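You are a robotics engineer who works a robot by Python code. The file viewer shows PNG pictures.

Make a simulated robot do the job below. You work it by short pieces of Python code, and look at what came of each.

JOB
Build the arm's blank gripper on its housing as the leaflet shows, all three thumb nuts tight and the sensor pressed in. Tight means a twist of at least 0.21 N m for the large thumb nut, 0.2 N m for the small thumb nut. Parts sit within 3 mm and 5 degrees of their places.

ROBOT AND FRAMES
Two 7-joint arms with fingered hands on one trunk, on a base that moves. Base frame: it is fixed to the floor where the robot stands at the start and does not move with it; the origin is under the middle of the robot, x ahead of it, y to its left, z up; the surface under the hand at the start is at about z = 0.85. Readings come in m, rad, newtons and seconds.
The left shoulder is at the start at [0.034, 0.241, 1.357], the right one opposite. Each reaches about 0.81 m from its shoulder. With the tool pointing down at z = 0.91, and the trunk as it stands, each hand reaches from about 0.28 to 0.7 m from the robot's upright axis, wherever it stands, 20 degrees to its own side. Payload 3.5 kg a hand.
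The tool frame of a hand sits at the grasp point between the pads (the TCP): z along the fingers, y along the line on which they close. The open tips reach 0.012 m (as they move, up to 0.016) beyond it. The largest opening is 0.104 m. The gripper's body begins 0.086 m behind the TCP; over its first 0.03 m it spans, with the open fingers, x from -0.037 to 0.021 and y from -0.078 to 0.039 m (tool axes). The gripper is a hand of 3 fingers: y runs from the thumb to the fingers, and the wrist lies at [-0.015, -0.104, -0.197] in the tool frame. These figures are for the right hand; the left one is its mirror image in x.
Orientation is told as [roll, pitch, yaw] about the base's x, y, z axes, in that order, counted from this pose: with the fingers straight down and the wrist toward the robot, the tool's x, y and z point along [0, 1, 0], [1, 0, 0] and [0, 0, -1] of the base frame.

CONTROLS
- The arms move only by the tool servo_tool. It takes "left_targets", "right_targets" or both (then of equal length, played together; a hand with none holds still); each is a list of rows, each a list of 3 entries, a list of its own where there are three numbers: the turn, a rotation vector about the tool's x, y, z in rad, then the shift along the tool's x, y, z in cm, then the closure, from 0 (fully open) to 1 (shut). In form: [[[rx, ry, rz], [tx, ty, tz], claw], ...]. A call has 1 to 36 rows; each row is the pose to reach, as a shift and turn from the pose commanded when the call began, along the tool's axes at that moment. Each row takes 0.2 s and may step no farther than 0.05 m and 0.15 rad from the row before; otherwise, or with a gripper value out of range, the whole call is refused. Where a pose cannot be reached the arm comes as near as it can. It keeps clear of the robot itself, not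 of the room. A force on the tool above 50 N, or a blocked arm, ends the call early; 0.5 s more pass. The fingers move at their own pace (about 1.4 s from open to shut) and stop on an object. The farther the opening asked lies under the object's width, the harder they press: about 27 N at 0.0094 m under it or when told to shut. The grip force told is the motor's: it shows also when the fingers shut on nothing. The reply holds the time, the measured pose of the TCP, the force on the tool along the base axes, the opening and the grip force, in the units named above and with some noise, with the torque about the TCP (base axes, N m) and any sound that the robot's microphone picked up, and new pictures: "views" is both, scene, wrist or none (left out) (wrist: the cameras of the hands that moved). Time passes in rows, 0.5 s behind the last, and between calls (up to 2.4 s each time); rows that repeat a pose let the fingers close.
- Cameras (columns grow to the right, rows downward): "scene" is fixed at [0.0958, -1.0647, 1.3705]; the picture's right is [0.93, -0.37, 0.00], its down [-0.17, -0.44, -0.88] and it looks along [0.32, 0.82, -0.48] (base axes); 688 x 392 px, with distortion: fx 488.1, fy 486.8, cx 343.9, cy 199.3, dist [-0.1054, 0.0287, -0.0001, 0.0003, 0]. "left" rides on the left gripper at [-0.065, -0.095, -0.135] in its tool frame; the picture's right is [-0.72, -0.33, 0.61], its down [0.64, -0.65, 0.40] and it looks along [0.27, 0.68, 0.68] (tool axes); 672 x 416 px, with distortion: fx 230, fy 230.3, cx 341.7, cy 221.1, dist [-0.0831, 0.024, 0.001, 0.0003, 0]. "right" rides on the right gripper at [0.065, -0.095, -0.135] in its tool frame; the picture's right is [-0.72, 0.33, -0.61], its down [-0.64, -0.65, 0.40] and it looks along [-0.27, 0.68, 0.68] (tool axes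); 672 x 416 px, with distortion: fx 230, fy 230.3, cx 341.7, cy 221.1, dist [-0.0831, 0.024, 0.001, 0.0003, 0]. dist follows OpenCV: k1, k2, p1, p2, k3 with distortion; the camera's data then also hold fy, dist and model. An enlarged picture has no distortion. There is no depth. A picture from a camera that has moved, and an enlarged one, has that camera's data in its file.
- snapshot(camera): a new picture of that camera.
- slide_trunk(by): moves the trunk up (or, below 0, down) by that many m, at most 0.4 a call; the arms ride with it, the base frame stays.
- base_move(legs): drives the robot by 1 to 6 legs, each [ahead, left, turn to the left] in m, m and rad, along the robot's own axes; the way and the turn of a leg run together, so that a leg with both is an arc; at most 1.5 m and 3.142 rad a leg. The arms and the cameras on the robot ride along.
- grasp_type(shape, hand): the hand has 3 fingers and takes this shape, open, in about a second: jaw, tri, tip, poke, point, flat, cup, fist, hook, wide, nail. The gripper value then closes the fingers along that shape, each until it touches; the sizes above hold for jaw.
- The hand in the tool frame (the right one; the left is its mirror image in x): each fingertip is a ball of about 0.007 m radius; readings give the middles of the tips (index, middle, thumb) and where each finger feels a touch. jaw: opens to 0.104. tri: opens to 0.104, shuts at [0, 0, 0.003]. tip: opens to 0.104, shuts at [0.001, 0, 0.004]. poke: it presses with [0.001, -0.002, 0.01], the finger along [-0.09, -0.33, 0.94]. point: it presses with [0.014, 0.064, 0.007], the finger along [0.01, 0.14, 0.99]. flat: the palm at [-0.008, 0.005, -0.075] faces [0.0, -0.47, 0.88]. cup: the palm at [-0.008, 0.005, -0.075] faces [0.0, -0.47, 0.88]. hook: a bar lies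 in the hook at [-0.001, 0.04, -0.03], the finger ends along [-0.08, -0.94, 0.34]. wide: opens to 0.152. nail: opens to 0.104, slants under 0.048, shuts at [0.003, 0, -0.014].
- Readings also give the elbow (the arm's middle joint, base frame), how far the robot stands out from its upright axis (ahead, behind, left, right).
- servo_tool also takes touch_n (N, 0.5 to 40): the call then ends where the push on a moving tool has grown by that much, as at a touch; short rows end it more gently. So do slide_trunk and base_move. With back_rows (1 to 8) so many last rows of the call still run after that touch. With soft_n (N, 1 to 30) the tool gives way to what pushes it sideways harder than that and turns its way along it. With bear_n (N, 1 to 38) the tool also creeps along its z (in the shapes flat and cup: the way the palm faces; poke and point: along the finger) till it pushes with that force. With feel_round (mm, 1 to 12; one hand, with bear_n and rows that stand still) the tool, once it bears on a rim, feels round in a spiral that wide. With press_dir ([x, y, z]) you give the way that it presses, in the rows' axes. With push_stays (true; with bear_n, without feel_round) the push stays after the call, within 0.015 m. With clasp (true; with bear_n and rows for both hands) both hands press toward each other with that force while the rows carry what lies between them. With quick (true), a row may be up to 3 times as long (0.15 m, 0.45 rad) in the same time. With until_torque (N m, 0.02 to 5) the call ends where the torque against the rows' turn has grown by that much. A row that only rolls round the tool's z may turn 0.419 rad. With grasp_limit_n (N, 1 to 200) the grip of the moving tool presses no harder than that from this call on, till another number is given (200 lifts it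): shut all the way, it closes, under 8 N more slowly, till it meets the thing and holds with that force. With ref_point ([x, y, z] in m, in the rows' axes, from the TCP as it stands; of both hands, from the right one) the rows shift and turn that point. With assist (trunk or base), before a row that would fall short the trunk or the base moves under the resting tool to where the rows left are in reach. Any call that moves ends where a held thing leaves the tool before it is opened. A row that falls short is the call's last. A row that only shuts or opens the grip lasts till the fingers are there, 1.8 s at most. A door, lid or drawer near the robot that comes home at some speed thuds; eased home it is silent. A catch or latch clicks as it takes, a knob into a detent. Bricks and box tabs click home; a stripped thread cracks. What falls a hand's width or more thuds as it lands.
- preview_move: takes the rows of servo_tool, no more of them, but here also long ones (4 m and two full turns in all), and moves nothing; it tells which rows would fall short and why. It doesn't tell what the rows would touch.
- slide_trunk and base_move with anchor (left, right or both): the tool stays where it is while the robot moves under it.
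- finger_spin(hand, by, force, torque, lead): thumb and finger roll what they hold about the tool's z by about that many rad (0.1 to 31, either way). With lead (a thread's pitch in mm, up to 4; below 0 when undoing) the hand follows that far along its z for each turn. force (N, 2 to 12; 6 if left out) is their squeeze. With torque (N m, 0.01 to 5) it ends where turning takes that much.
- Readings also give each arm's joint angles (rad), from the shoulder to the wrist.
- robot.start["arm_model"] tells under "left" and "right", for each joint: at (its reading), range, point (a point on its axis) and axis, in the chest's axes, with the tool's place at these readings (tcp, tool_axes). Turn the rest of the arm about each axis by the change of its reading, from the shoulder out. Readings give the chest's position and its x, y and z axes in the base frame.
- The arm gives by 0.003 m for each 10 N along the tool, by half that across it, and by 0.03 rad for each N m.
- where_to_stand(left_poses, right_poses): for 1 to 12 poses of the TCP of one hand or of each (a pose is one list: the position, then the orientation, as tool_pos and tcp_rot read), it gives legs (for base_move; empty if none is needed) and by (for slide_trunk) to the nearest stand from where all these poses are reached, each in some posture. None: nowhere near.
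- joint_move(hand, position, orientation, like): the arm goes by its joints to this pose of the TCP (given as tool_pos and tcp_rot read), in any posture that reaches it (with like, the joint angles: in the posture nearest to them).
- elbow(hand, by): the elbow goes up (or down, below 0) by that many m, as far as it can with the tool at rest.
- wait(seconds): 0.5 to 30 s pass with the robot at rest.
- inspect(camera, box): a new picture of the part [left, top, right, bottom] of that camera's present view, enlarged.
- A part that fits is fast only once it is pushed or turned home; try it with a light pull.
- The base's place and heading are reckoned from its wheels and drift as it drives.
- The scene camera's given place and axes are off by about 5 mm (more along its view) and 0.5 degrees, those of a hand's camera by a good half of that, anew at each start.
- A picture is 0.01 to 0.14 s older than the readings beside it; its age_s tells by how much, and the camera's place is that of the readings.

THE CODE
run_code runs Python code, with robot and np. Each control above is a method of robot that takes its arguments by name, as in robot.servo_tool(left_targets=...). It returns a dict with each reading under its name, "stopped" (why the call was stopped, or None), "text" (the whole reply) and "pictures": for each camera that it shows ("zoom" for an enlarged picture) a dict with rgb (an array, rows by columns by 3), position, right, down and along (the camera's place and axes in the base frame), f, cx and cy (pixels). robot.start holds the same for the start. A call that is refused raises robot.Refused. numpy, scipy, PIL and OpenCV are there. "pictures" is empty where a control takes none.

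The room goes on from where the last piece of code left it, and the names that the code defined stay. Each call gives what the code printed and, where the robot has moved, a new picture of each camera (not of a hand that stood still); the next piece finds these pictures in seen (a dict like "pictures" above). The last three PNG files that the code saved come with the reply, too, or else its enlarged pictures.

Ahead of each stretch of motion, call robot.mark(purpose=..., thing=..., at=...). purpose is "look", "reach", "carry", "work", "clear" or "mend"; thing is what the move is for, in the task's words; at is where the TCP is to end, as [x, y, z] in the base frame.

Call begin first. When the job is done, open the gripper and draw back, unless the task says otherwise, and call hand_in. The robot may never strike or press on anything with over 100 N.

Request:
begin()

```text
The code runs in /workdir/runs/start0.
t: 0.0
left_tool_pos: [0.4532, -0.0557, 1.2896]
left_tcp_rot: [0.0, 0.002, 0.001]
left_force: [0.6, 0.1, 0.7]
left_moment: [0.01, 0.03, 0.01]
left_finger_gap: 0.1035
left_gripper_force: 0.0
left_shape: jaw
left_fingertips: [[-0.0061, 0.0581, 0.0025], [0.0106, 0.0587, 0.0041], [0.0001, -0.0588, 0.0024]]
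left_joint angles: [1.6, -0.007, -1.129, 1.623, 0.881, -1.955, 1.339]
left_elbow: [0.3348, 0.213, 1.368]
right_tool_pos: [0.3516, -0.4383, 1.1875]
right_tcp_rot: [0.0, 0.001, 0.0]
right_force: [-0.7, 0.0, -0.8]
right_moment: [0.03, 0.01, 0.01]
right_finger_gap: 0.1037
right_gripper_force: 0.0
right_shape: jaw
right_fingertips: [[0.0065, 0.0578, 0.0027], [-0.0104, 0.0592, 0.0042], [-0.0001, -0.0588, 0.0024]]
right_joint angles: [-0.01, 2.557, -0.635, 2.246, 1.082, 0.044, 1.225]
right_elbow: [0.0699, -0.4197, 1.5928]
trunk travel left (down, up): [-0.452, 0.302]
robot x, y, heading: [0.001, -0.0011, 0.004]
stands out: [0.529, 0.24, 0.302, 0.508]
chest position: [0.014, 0.0006, 1.3585]
chest axes: [[0.9993, 0.0, -0.0381], [0.0, 1.0, 0.0], [0.0381, 0.0, 0.9993]]
at 0 s; pictures: scene, right, left
```

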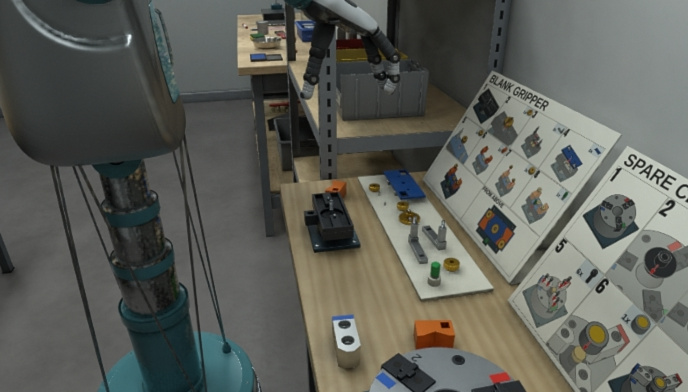

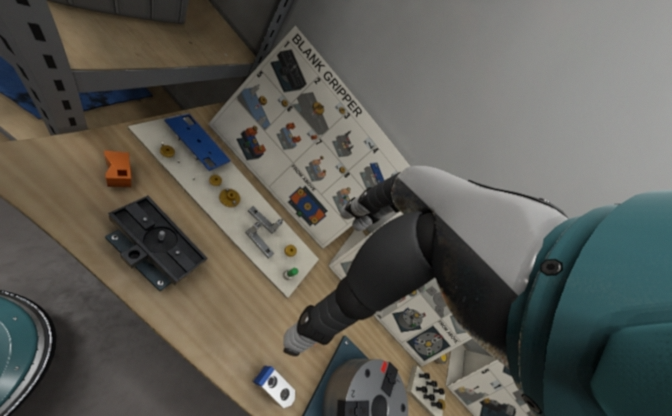

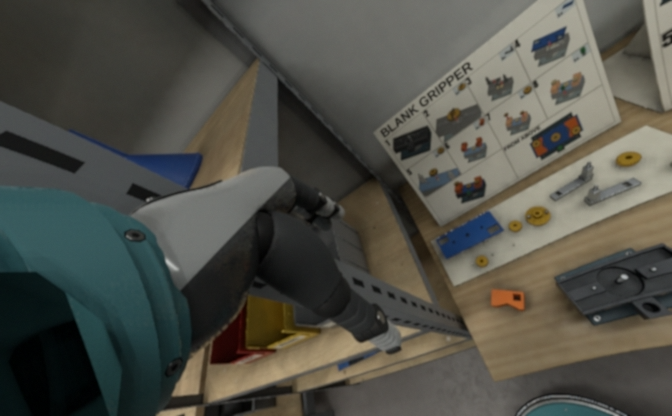

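```python
from PIL import Image
import os
print(robot.start.keys())
def save(p,name):
    Image.fromarray(p['rgb']).save(name)
r=robot.inspect(camera='scene',box=[420,60,630,290]); print(r['text']); save(r['pictures']['zoom'],'a.png')
r=robot.inspect(camera='right',box=[205,20,415,250]); save(r['pictures']['zoom'],'b.png')
r=robot.inspect(camera='left',box=[370,0,630,230]); save(r['pictures']['zoom'],'c.png')
print({k:v for k,v in r['pictures']['zoom'].items() if k!='rgb'}, r['pictures']['zoom']['rgb'].shape)
```

```text
dict_keys(['stopped', 'text', 't', 'left_tool_pos', 'left_tcp_rot', 'left_force', 'left_moment', 'left_finger_gap', 'left_gripper_force', 'left_shape', 'left_fingertips', 'left_joint angles', 'left_elbow', 'right_tool_pos', 'right_tcp_rot', 'right_force', 'right_moment', 'right_finger_gap', 'right_gripper_force', 'right_shape', 'right_fingertips', 'right_joint angles', 'right_elbow', 'trunk travel left (down, up)', 'robot x, y, heading', 'stands out', 'chest position', 'chest axes', 'pictures', 'arm_model'])
1.62 times; it has an f, cx and cy of its own
{'position': array([ 0.3588, -0.1198,  1.4239]), 'right': array([-0.3258, -0.7186, -0.6145]), 'down': array([-0.6528,  0.641 , -0.4035]), 'along': array([ 0.6838,  0.2697, -0.678 ]), 'f': 386.2, 'cx': 51.7, 'cy': 400.6, 'age_s': 0.077} (416, 672, 3)
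at 0 s; pictures: a.png, b.png, c.png
```

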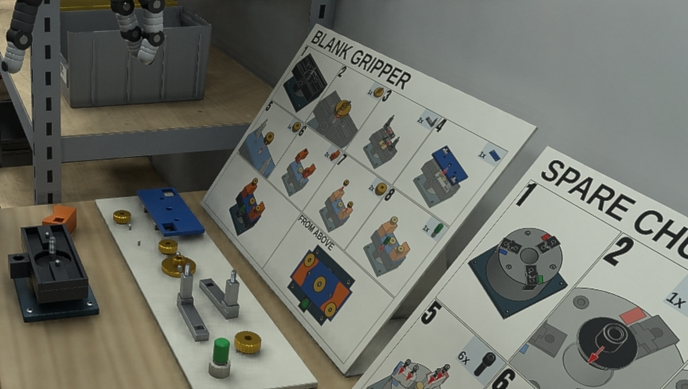

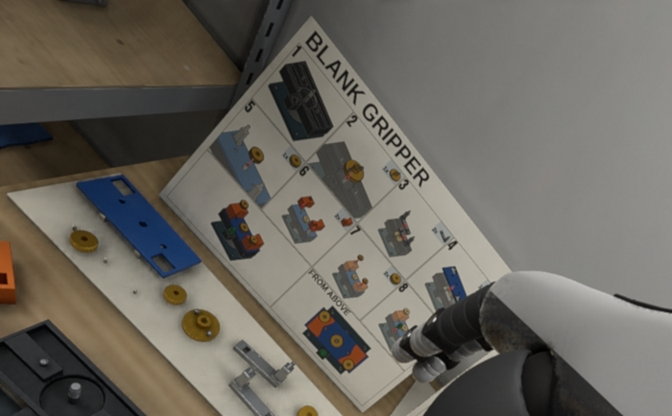

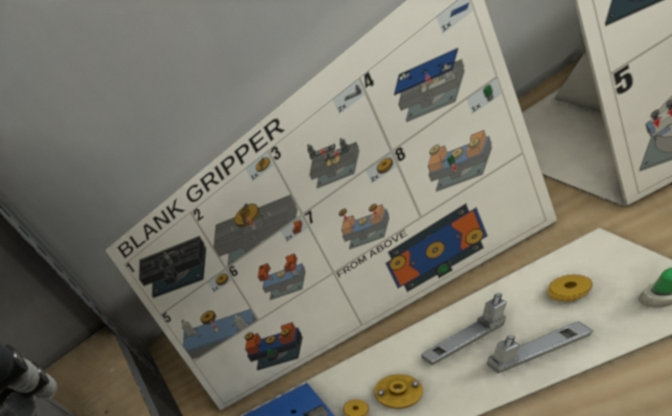

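```python
def zoom(cam,cx,cy,fac=6,name=None):
    W,H={'scene':(688,392),'left':(672,416),'right':(672,416)}[cam]
    w,h=W/fac,H/fac
    x0=min(max(cx-w/2,0),W-w); y0=min(max(cy-h/2,0),H-h)
    r=robot.inspect(camera=cam,box=[x0,y0,x0+w,y0+h])
    p=r['pictures']['zoom']
    if name: save(p,name)
    return p
z1=zoom('scene',505,112,6,'a.png')
z2=zoom('scene',555,150,6,'b.png')
z3=zoom('scene',480,170,6,'c.png')
```

```text
at 0 s; pictures: a.png, b.png, c.png
```

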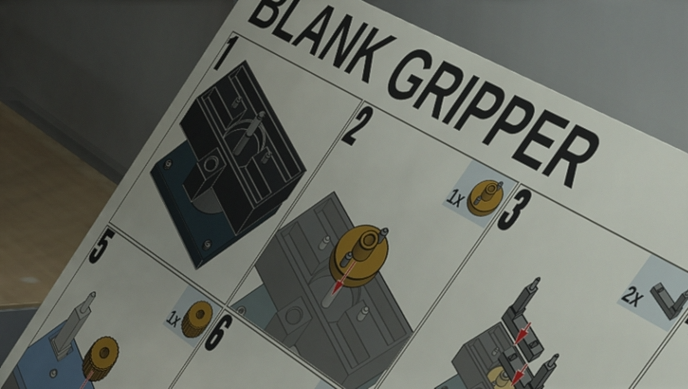

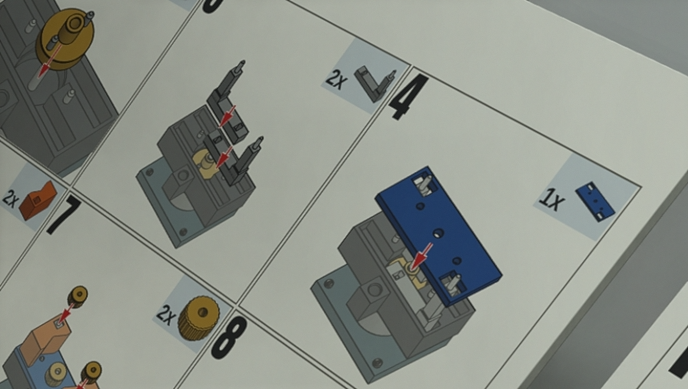

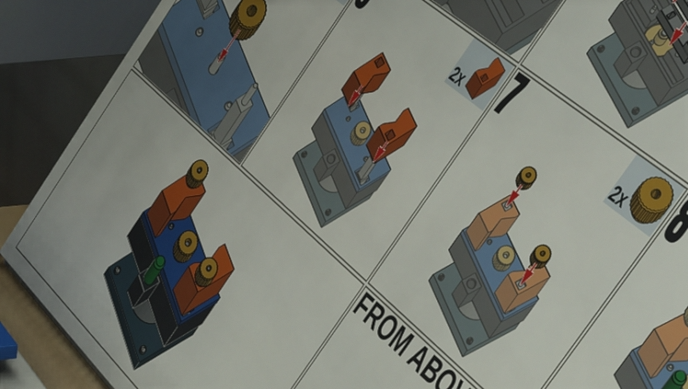

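```python
import cv2, time
SZ={'scene':(688,392),'left':(672,416),'right':(672,416)}
def cam_of(p): return {k:(np.array(v,float) if k in('position','right','down','along') else v) for k,v in p.items() if k!='rgb'}
def Rm(p):
    R=np.array([p['right'],p['down'],p['along']],float)
    u,s,vt=np.linalg.svd(R); return u@vt
def proj(p,P):
    P=np.atleast_2d(np.array(P,float)); c=(P-np.array(p['position']))@Rm(p).T
    x=c[:,0]/c[:,2]; y=c[:,1]/c[:,2]
    if 'dist' in p and p['dist'] is not None:
        k1,k2,p1,p2,k3=p['dist']; r2=x*x+y*y; d=1+k1*r2+k2*r2**2+k3*r2**3
        x,y=x*d+2*p1*x*y+p2*(r2+2*x*x), y*d+p1*(r2+2*y*y)+2*p2*x*y
    return np.stack([p['f']*x+p['cx'],p.get('fy',p['f'])*y+p['cy']],1)
def ray(p,uv):
    u,v=uv; x=(u-p['cx'])/p['f']; y=(v-p['cy'])/p.get('fy',p['f'])
    if 'dist' in p and p['dist'] is not None:
        K=np.array([[p['f'],0,p['cx']],[0,p.get('fy',p['f']),p['cy']],[0,0,1]])
        x,y=cv2.undistortPoints(np.array([[[u,v]]],float),K,np.array(p['dist'],float))[0,0]
    d=Rm(p).T@np.array([x,y,1.]); return np.array(p['position'],float),d/np.linalg.norm(d)
def onz(p,uv,z):
    o,d=ray(p,uv); return o+d*(z-o[2])/d[2]
def tri(*obs):
    A=np.zeros((3,3));b=np.zeros(3);rs=[]
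    for p,uv in obs:
        o,d=ray(p,uv); M=np.eye(3)-np.outer(d,d); A+=M;b+=M@o; rs.append((o,M))
    X=np.linalg.solve(A,b); return X,[float(np.linalg.norm(M@(X-o))) for o,M in rs]
print({k:v for k,v in robot.start['pictures']['scene'].items() if k!='rgb'})
print({k:v for k,v in z1.items() if k!='rgb'})
def tiles(cam,box,fac=6):
    W,H=SZ[cam]; w,h=W/fac,H/fac
    nx=max(1,int(np.ceil((box[2]-box[0]-w)/(w*0.8)))+1); ny=max(1,int(np.ceil((box[3]-box[1]-h)/(h*0.8)))+1)
    xs=np.linspace(box[0]+w/2,box[2]-w/2,nx) if nx>1 else [(box[0]+box[2])/2]
    ys=np.linspace(box[1]+h/2,box[3]-h/2,ny) if ny>1 else [(box[1]+box[3])/2]
    return [zoom(cam,x,y,fac) for y in ys for x in xs]
def ortho(ts,O,U,V,nu,nv):
    # pixel (i,j) <- O+i*U+j*V
    ii,jj=np.meshgrid(np.arange(nu),np.arange(nv)); P=O+ii.reshape(-1,1)*U+jj.reshape(-1,1)*V
    acc=np.zeros((nv,nu,3));ws=np.zeros((nv,nu))
    for p in ts:
        uv=proj(p,P).astype(np.float32).reshape(nv,nu,2); H,W=p['rgb'].shape[:2]
        front=(((P-np.array(p['position']))@np.array(p['along']))>0).reshape(nv,nu)
        im=cv2.remap(p['rgb'],uv[...,0],uv[...,1],cv2.INTER_CUBIC)
        w=np.clip(np.minimum(np.minimum(uv[...,0],W-1-uv[...,0]),np.minimum(uv[...,1],H-1-uv[...,1])),0,40)*front
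        acc+=im*w[...,None];ws+=w
    return (acc/np.maximum(ws,1e-6)[...,None]).astype(np.uint8)
S0=robot.start['pictures']
t0=time.time()
TS=tiles('scene',[280,60,630,310]); print(len(TS),time.time()-t0)
TR=tiles('right',[90,20,420,310]); TL=tiles('left',[370,0,672,340]); print(len(TR),len(TL),time.time()-t0)
for a,b,c in [((491,71),(297,26),(373,133)),((424,181),(209,123),(440,226)),((511,283),(323,247),(620,121))]:
    print(tri((S0['scene'],a),(S0['right'],b),(S0['left'],c)))
```

```text
{'position': array([ 0.0958, -1.0647,  1.3705]), 'right': array([ 0.9306, -0.3659,  0.    ]), 'down': array([-0.1742, -0.443 , -0.8794]), 'along': array([ 0.3218,  0.8184, -0.4761]), 'f': 488.1, 'cx': 343.9, 'cy': 199.3, 'fy': 486.8, 'dist': array([-1.054e-01,  2.870e-02, -1.000e-04,  3.000e-04,  0.000e+00]), 'model': 'radial', 'age_s': 0.091}
{'position': array([ 0.0958, -1.0647,  1.3705]), 'right': array([ 0.9306, -0.3659,  0.    ]), 'down': array([-0.1742, -0.443 , -0.8794]), 'along': array([ 0.3218,  0.8184, -0.4761]), 'f': 2767.3, 'cx': -587.8, 'cy': 700.6, 'age_s': 0.091}
20 16.64477562904358
20 24 48.773332595825195
(array([ 0.81540856, -0.16024138,  1.11228605]), [0.006159904642121104, 0.005022374878190124, 0.0012441708320760612])
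(array([ 0.67848244, -0.13295967,  0.84409367]), [0.007121013698654442, 0.007271543433563308, 0.004288998595377396])
(array([ 0.61288548, -0.55016193,  0.84592163]), [0.00349489785439831, 0.0042437763333189075, 0.0029512540296530885])
at 0 s; pictures: 069_zoom.png, 070_zoom.png, 071_zoom.png
```

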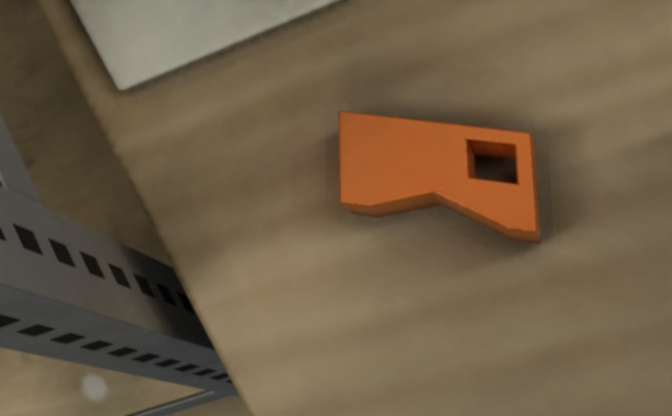

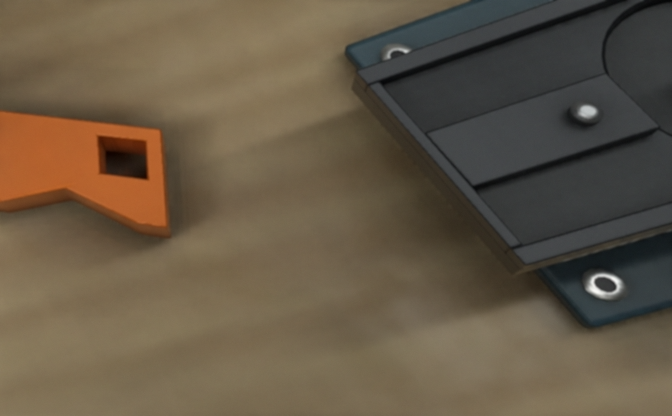

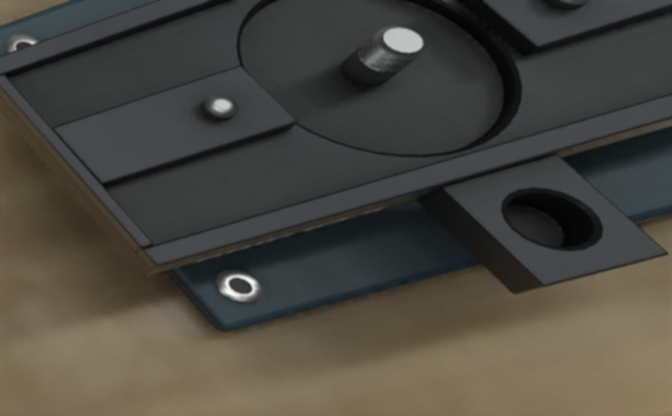

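```python
A=np.array([0.8154,-0.1602,1.1123]);B=np.array([0.6785,-0.133,0.8441]);C=np.array([0.6129,-0.5502,0.8459])
U=(C-B);V=(B-A); print(np.linalg.norm(U),np.linalg.norm(V),U@V)
n=1800
for nm,T in (('a',TS),('b',TL)):
    im=ortho(T,A-0.02*U-0.02*V,U/n*1.04,V/(n*0.72)*1.04,n,int(n*0.72)); Image.fromarray(im).save(nm+'.png')
im=ortho(TR,A-0.02*U-0.02*V,U/n*1.04,V/(n*0.72)*1.04,n,int(n*0.72)); Image.fromarray(im).save('c.png')
```

```text
0.4223297763596595 0.3023453158228188 -0.002849960000000008
at 0 s; pictures: a.png, b.png, c.png
```

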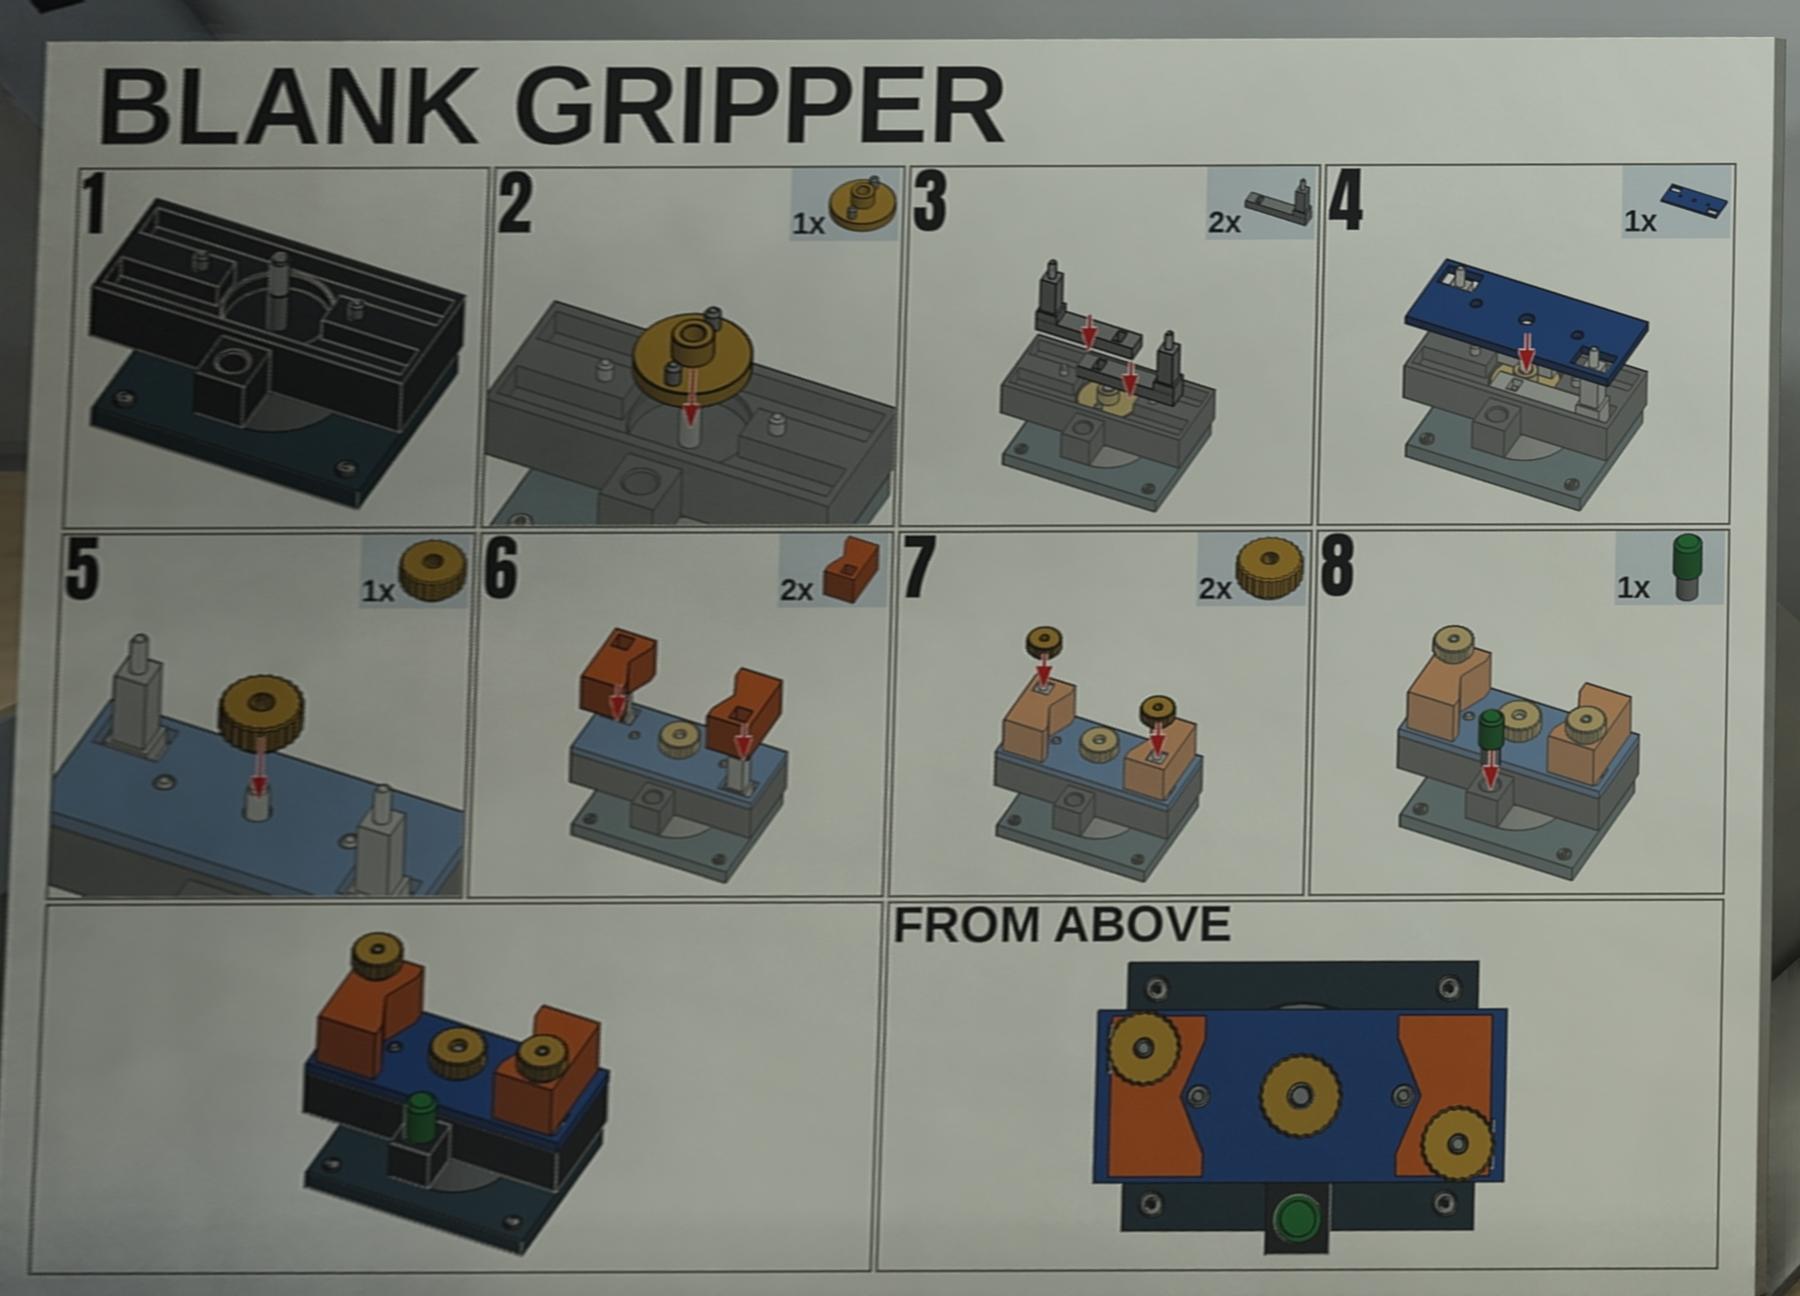

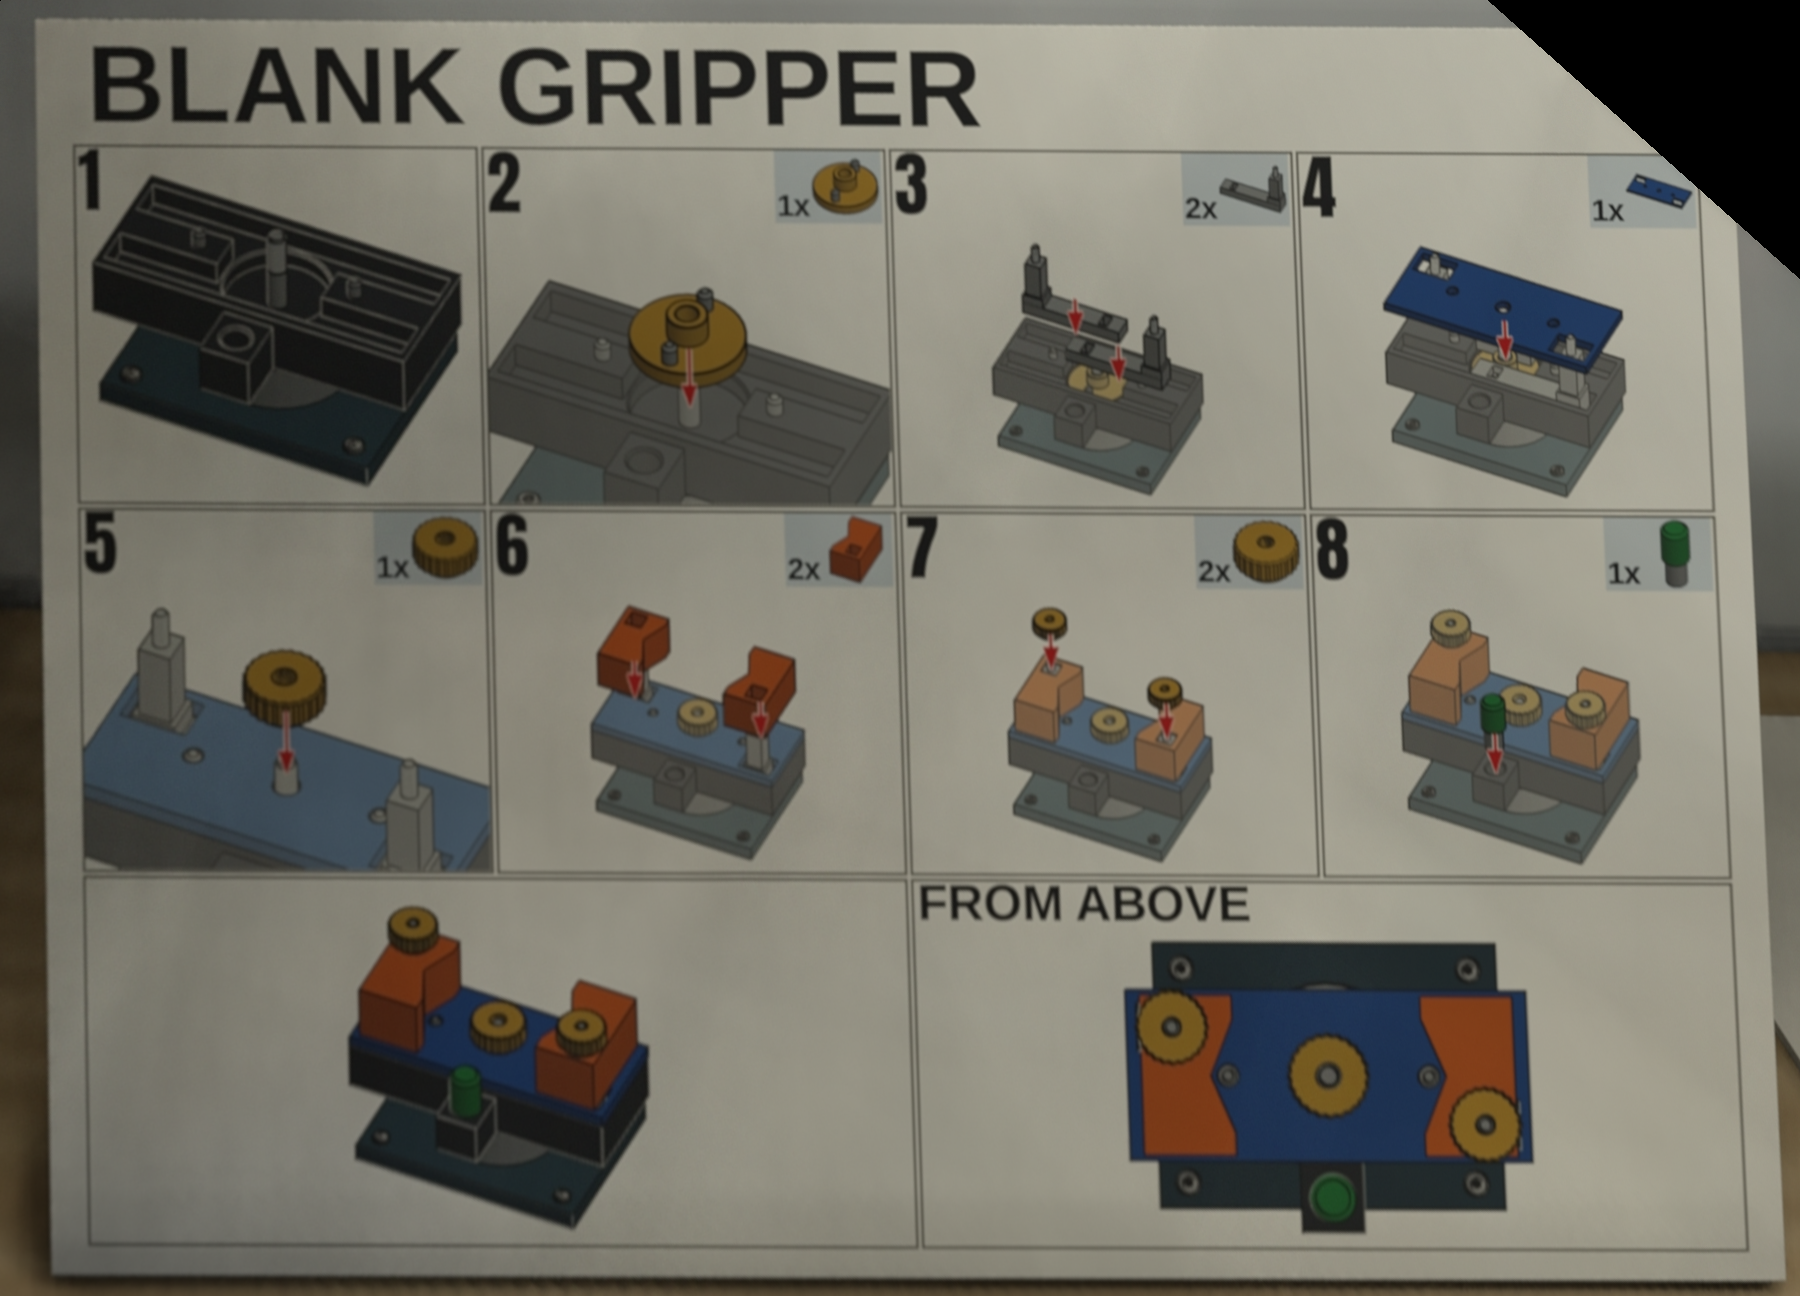

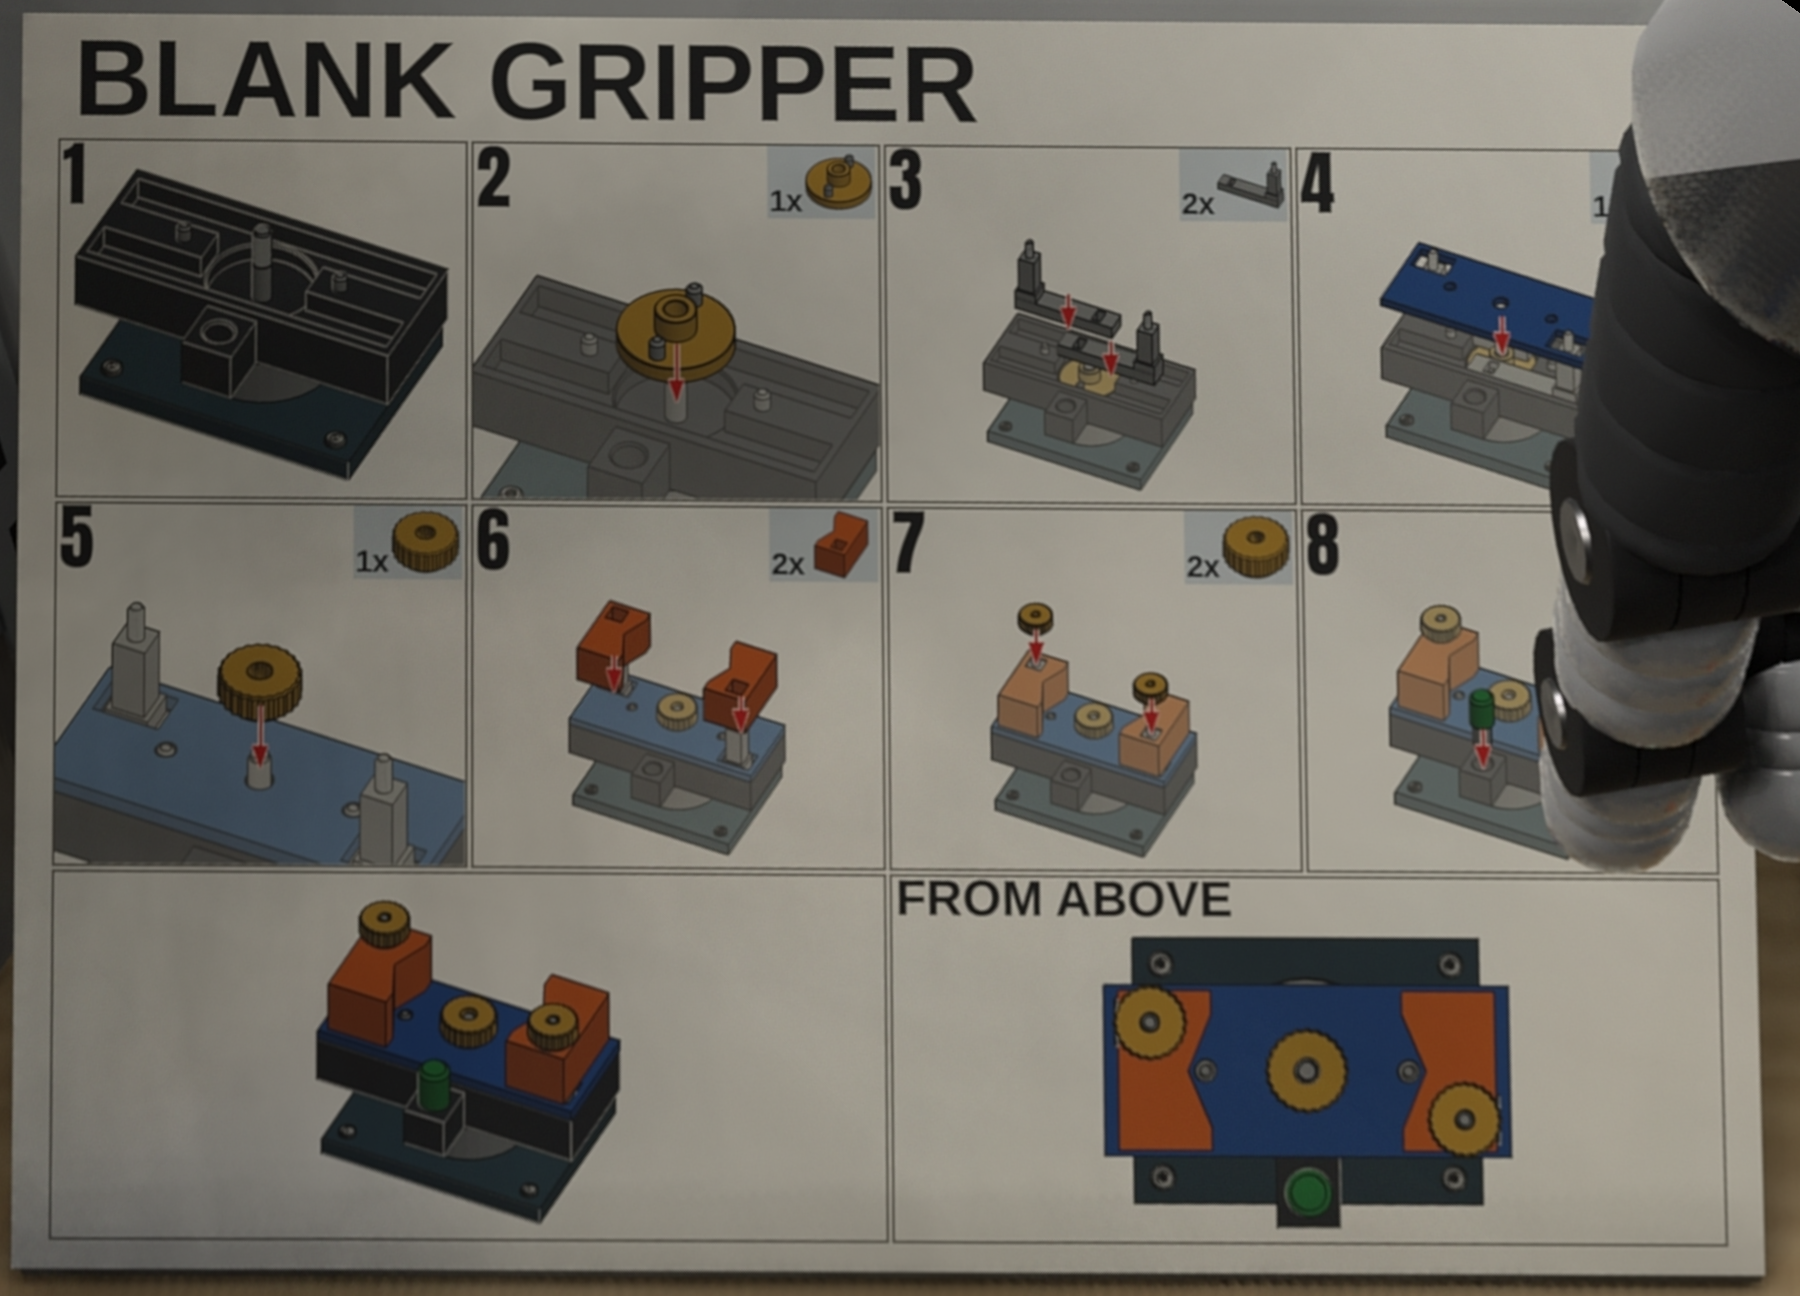

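```python
def top(ts,z,x0,x1,y0,y1,res,name=None,grid=0.05):
    # picture: up = +x, right = -y
    nu=int((y1-y0)/res); nv=int((x1-x0)/res)
    im=ortho(ts,np.array([x1,y1,z]),np.array([0,-res,0]),np.array([-res,0,0]),nu,nv).copy()
    if grid:
        for x in np.arange(np.ceil(x0/grid)*grid,x1,grid):
            j=int(round((x1-x)/res)); cv2.line(im,(0,j),(12,j),(255,255,0),1); cv2.putText(im,'%.3f'%x,(14,j+4),0,0.4,(255,255,0),1)
        for y in np.arange(np.ceil(y0/grid)*grid,y1,grid):
            i=int(round((y1-y)/res)); cv2.line(im,(i,0),(i,12),(255,255,0),1); cv2.putText(im,'%.3f'%y,(i-22,24),0,0.4,(255,255,0),1)
    if name: Image.fromarray(im).save(name)
    return im
TS+=tiles('scene',[300,300,560,392]); TR+=tiles('right',[230,300,400,416])
for nm,T in (('a',TS),('b',TR),('c',TL)):
    top(T,0.85,0.30,0.70,-0.68,-0.05,0.0004,nm+'.png')
```

```text
at 0 s; pictures: a.png, b.png, c.png
```

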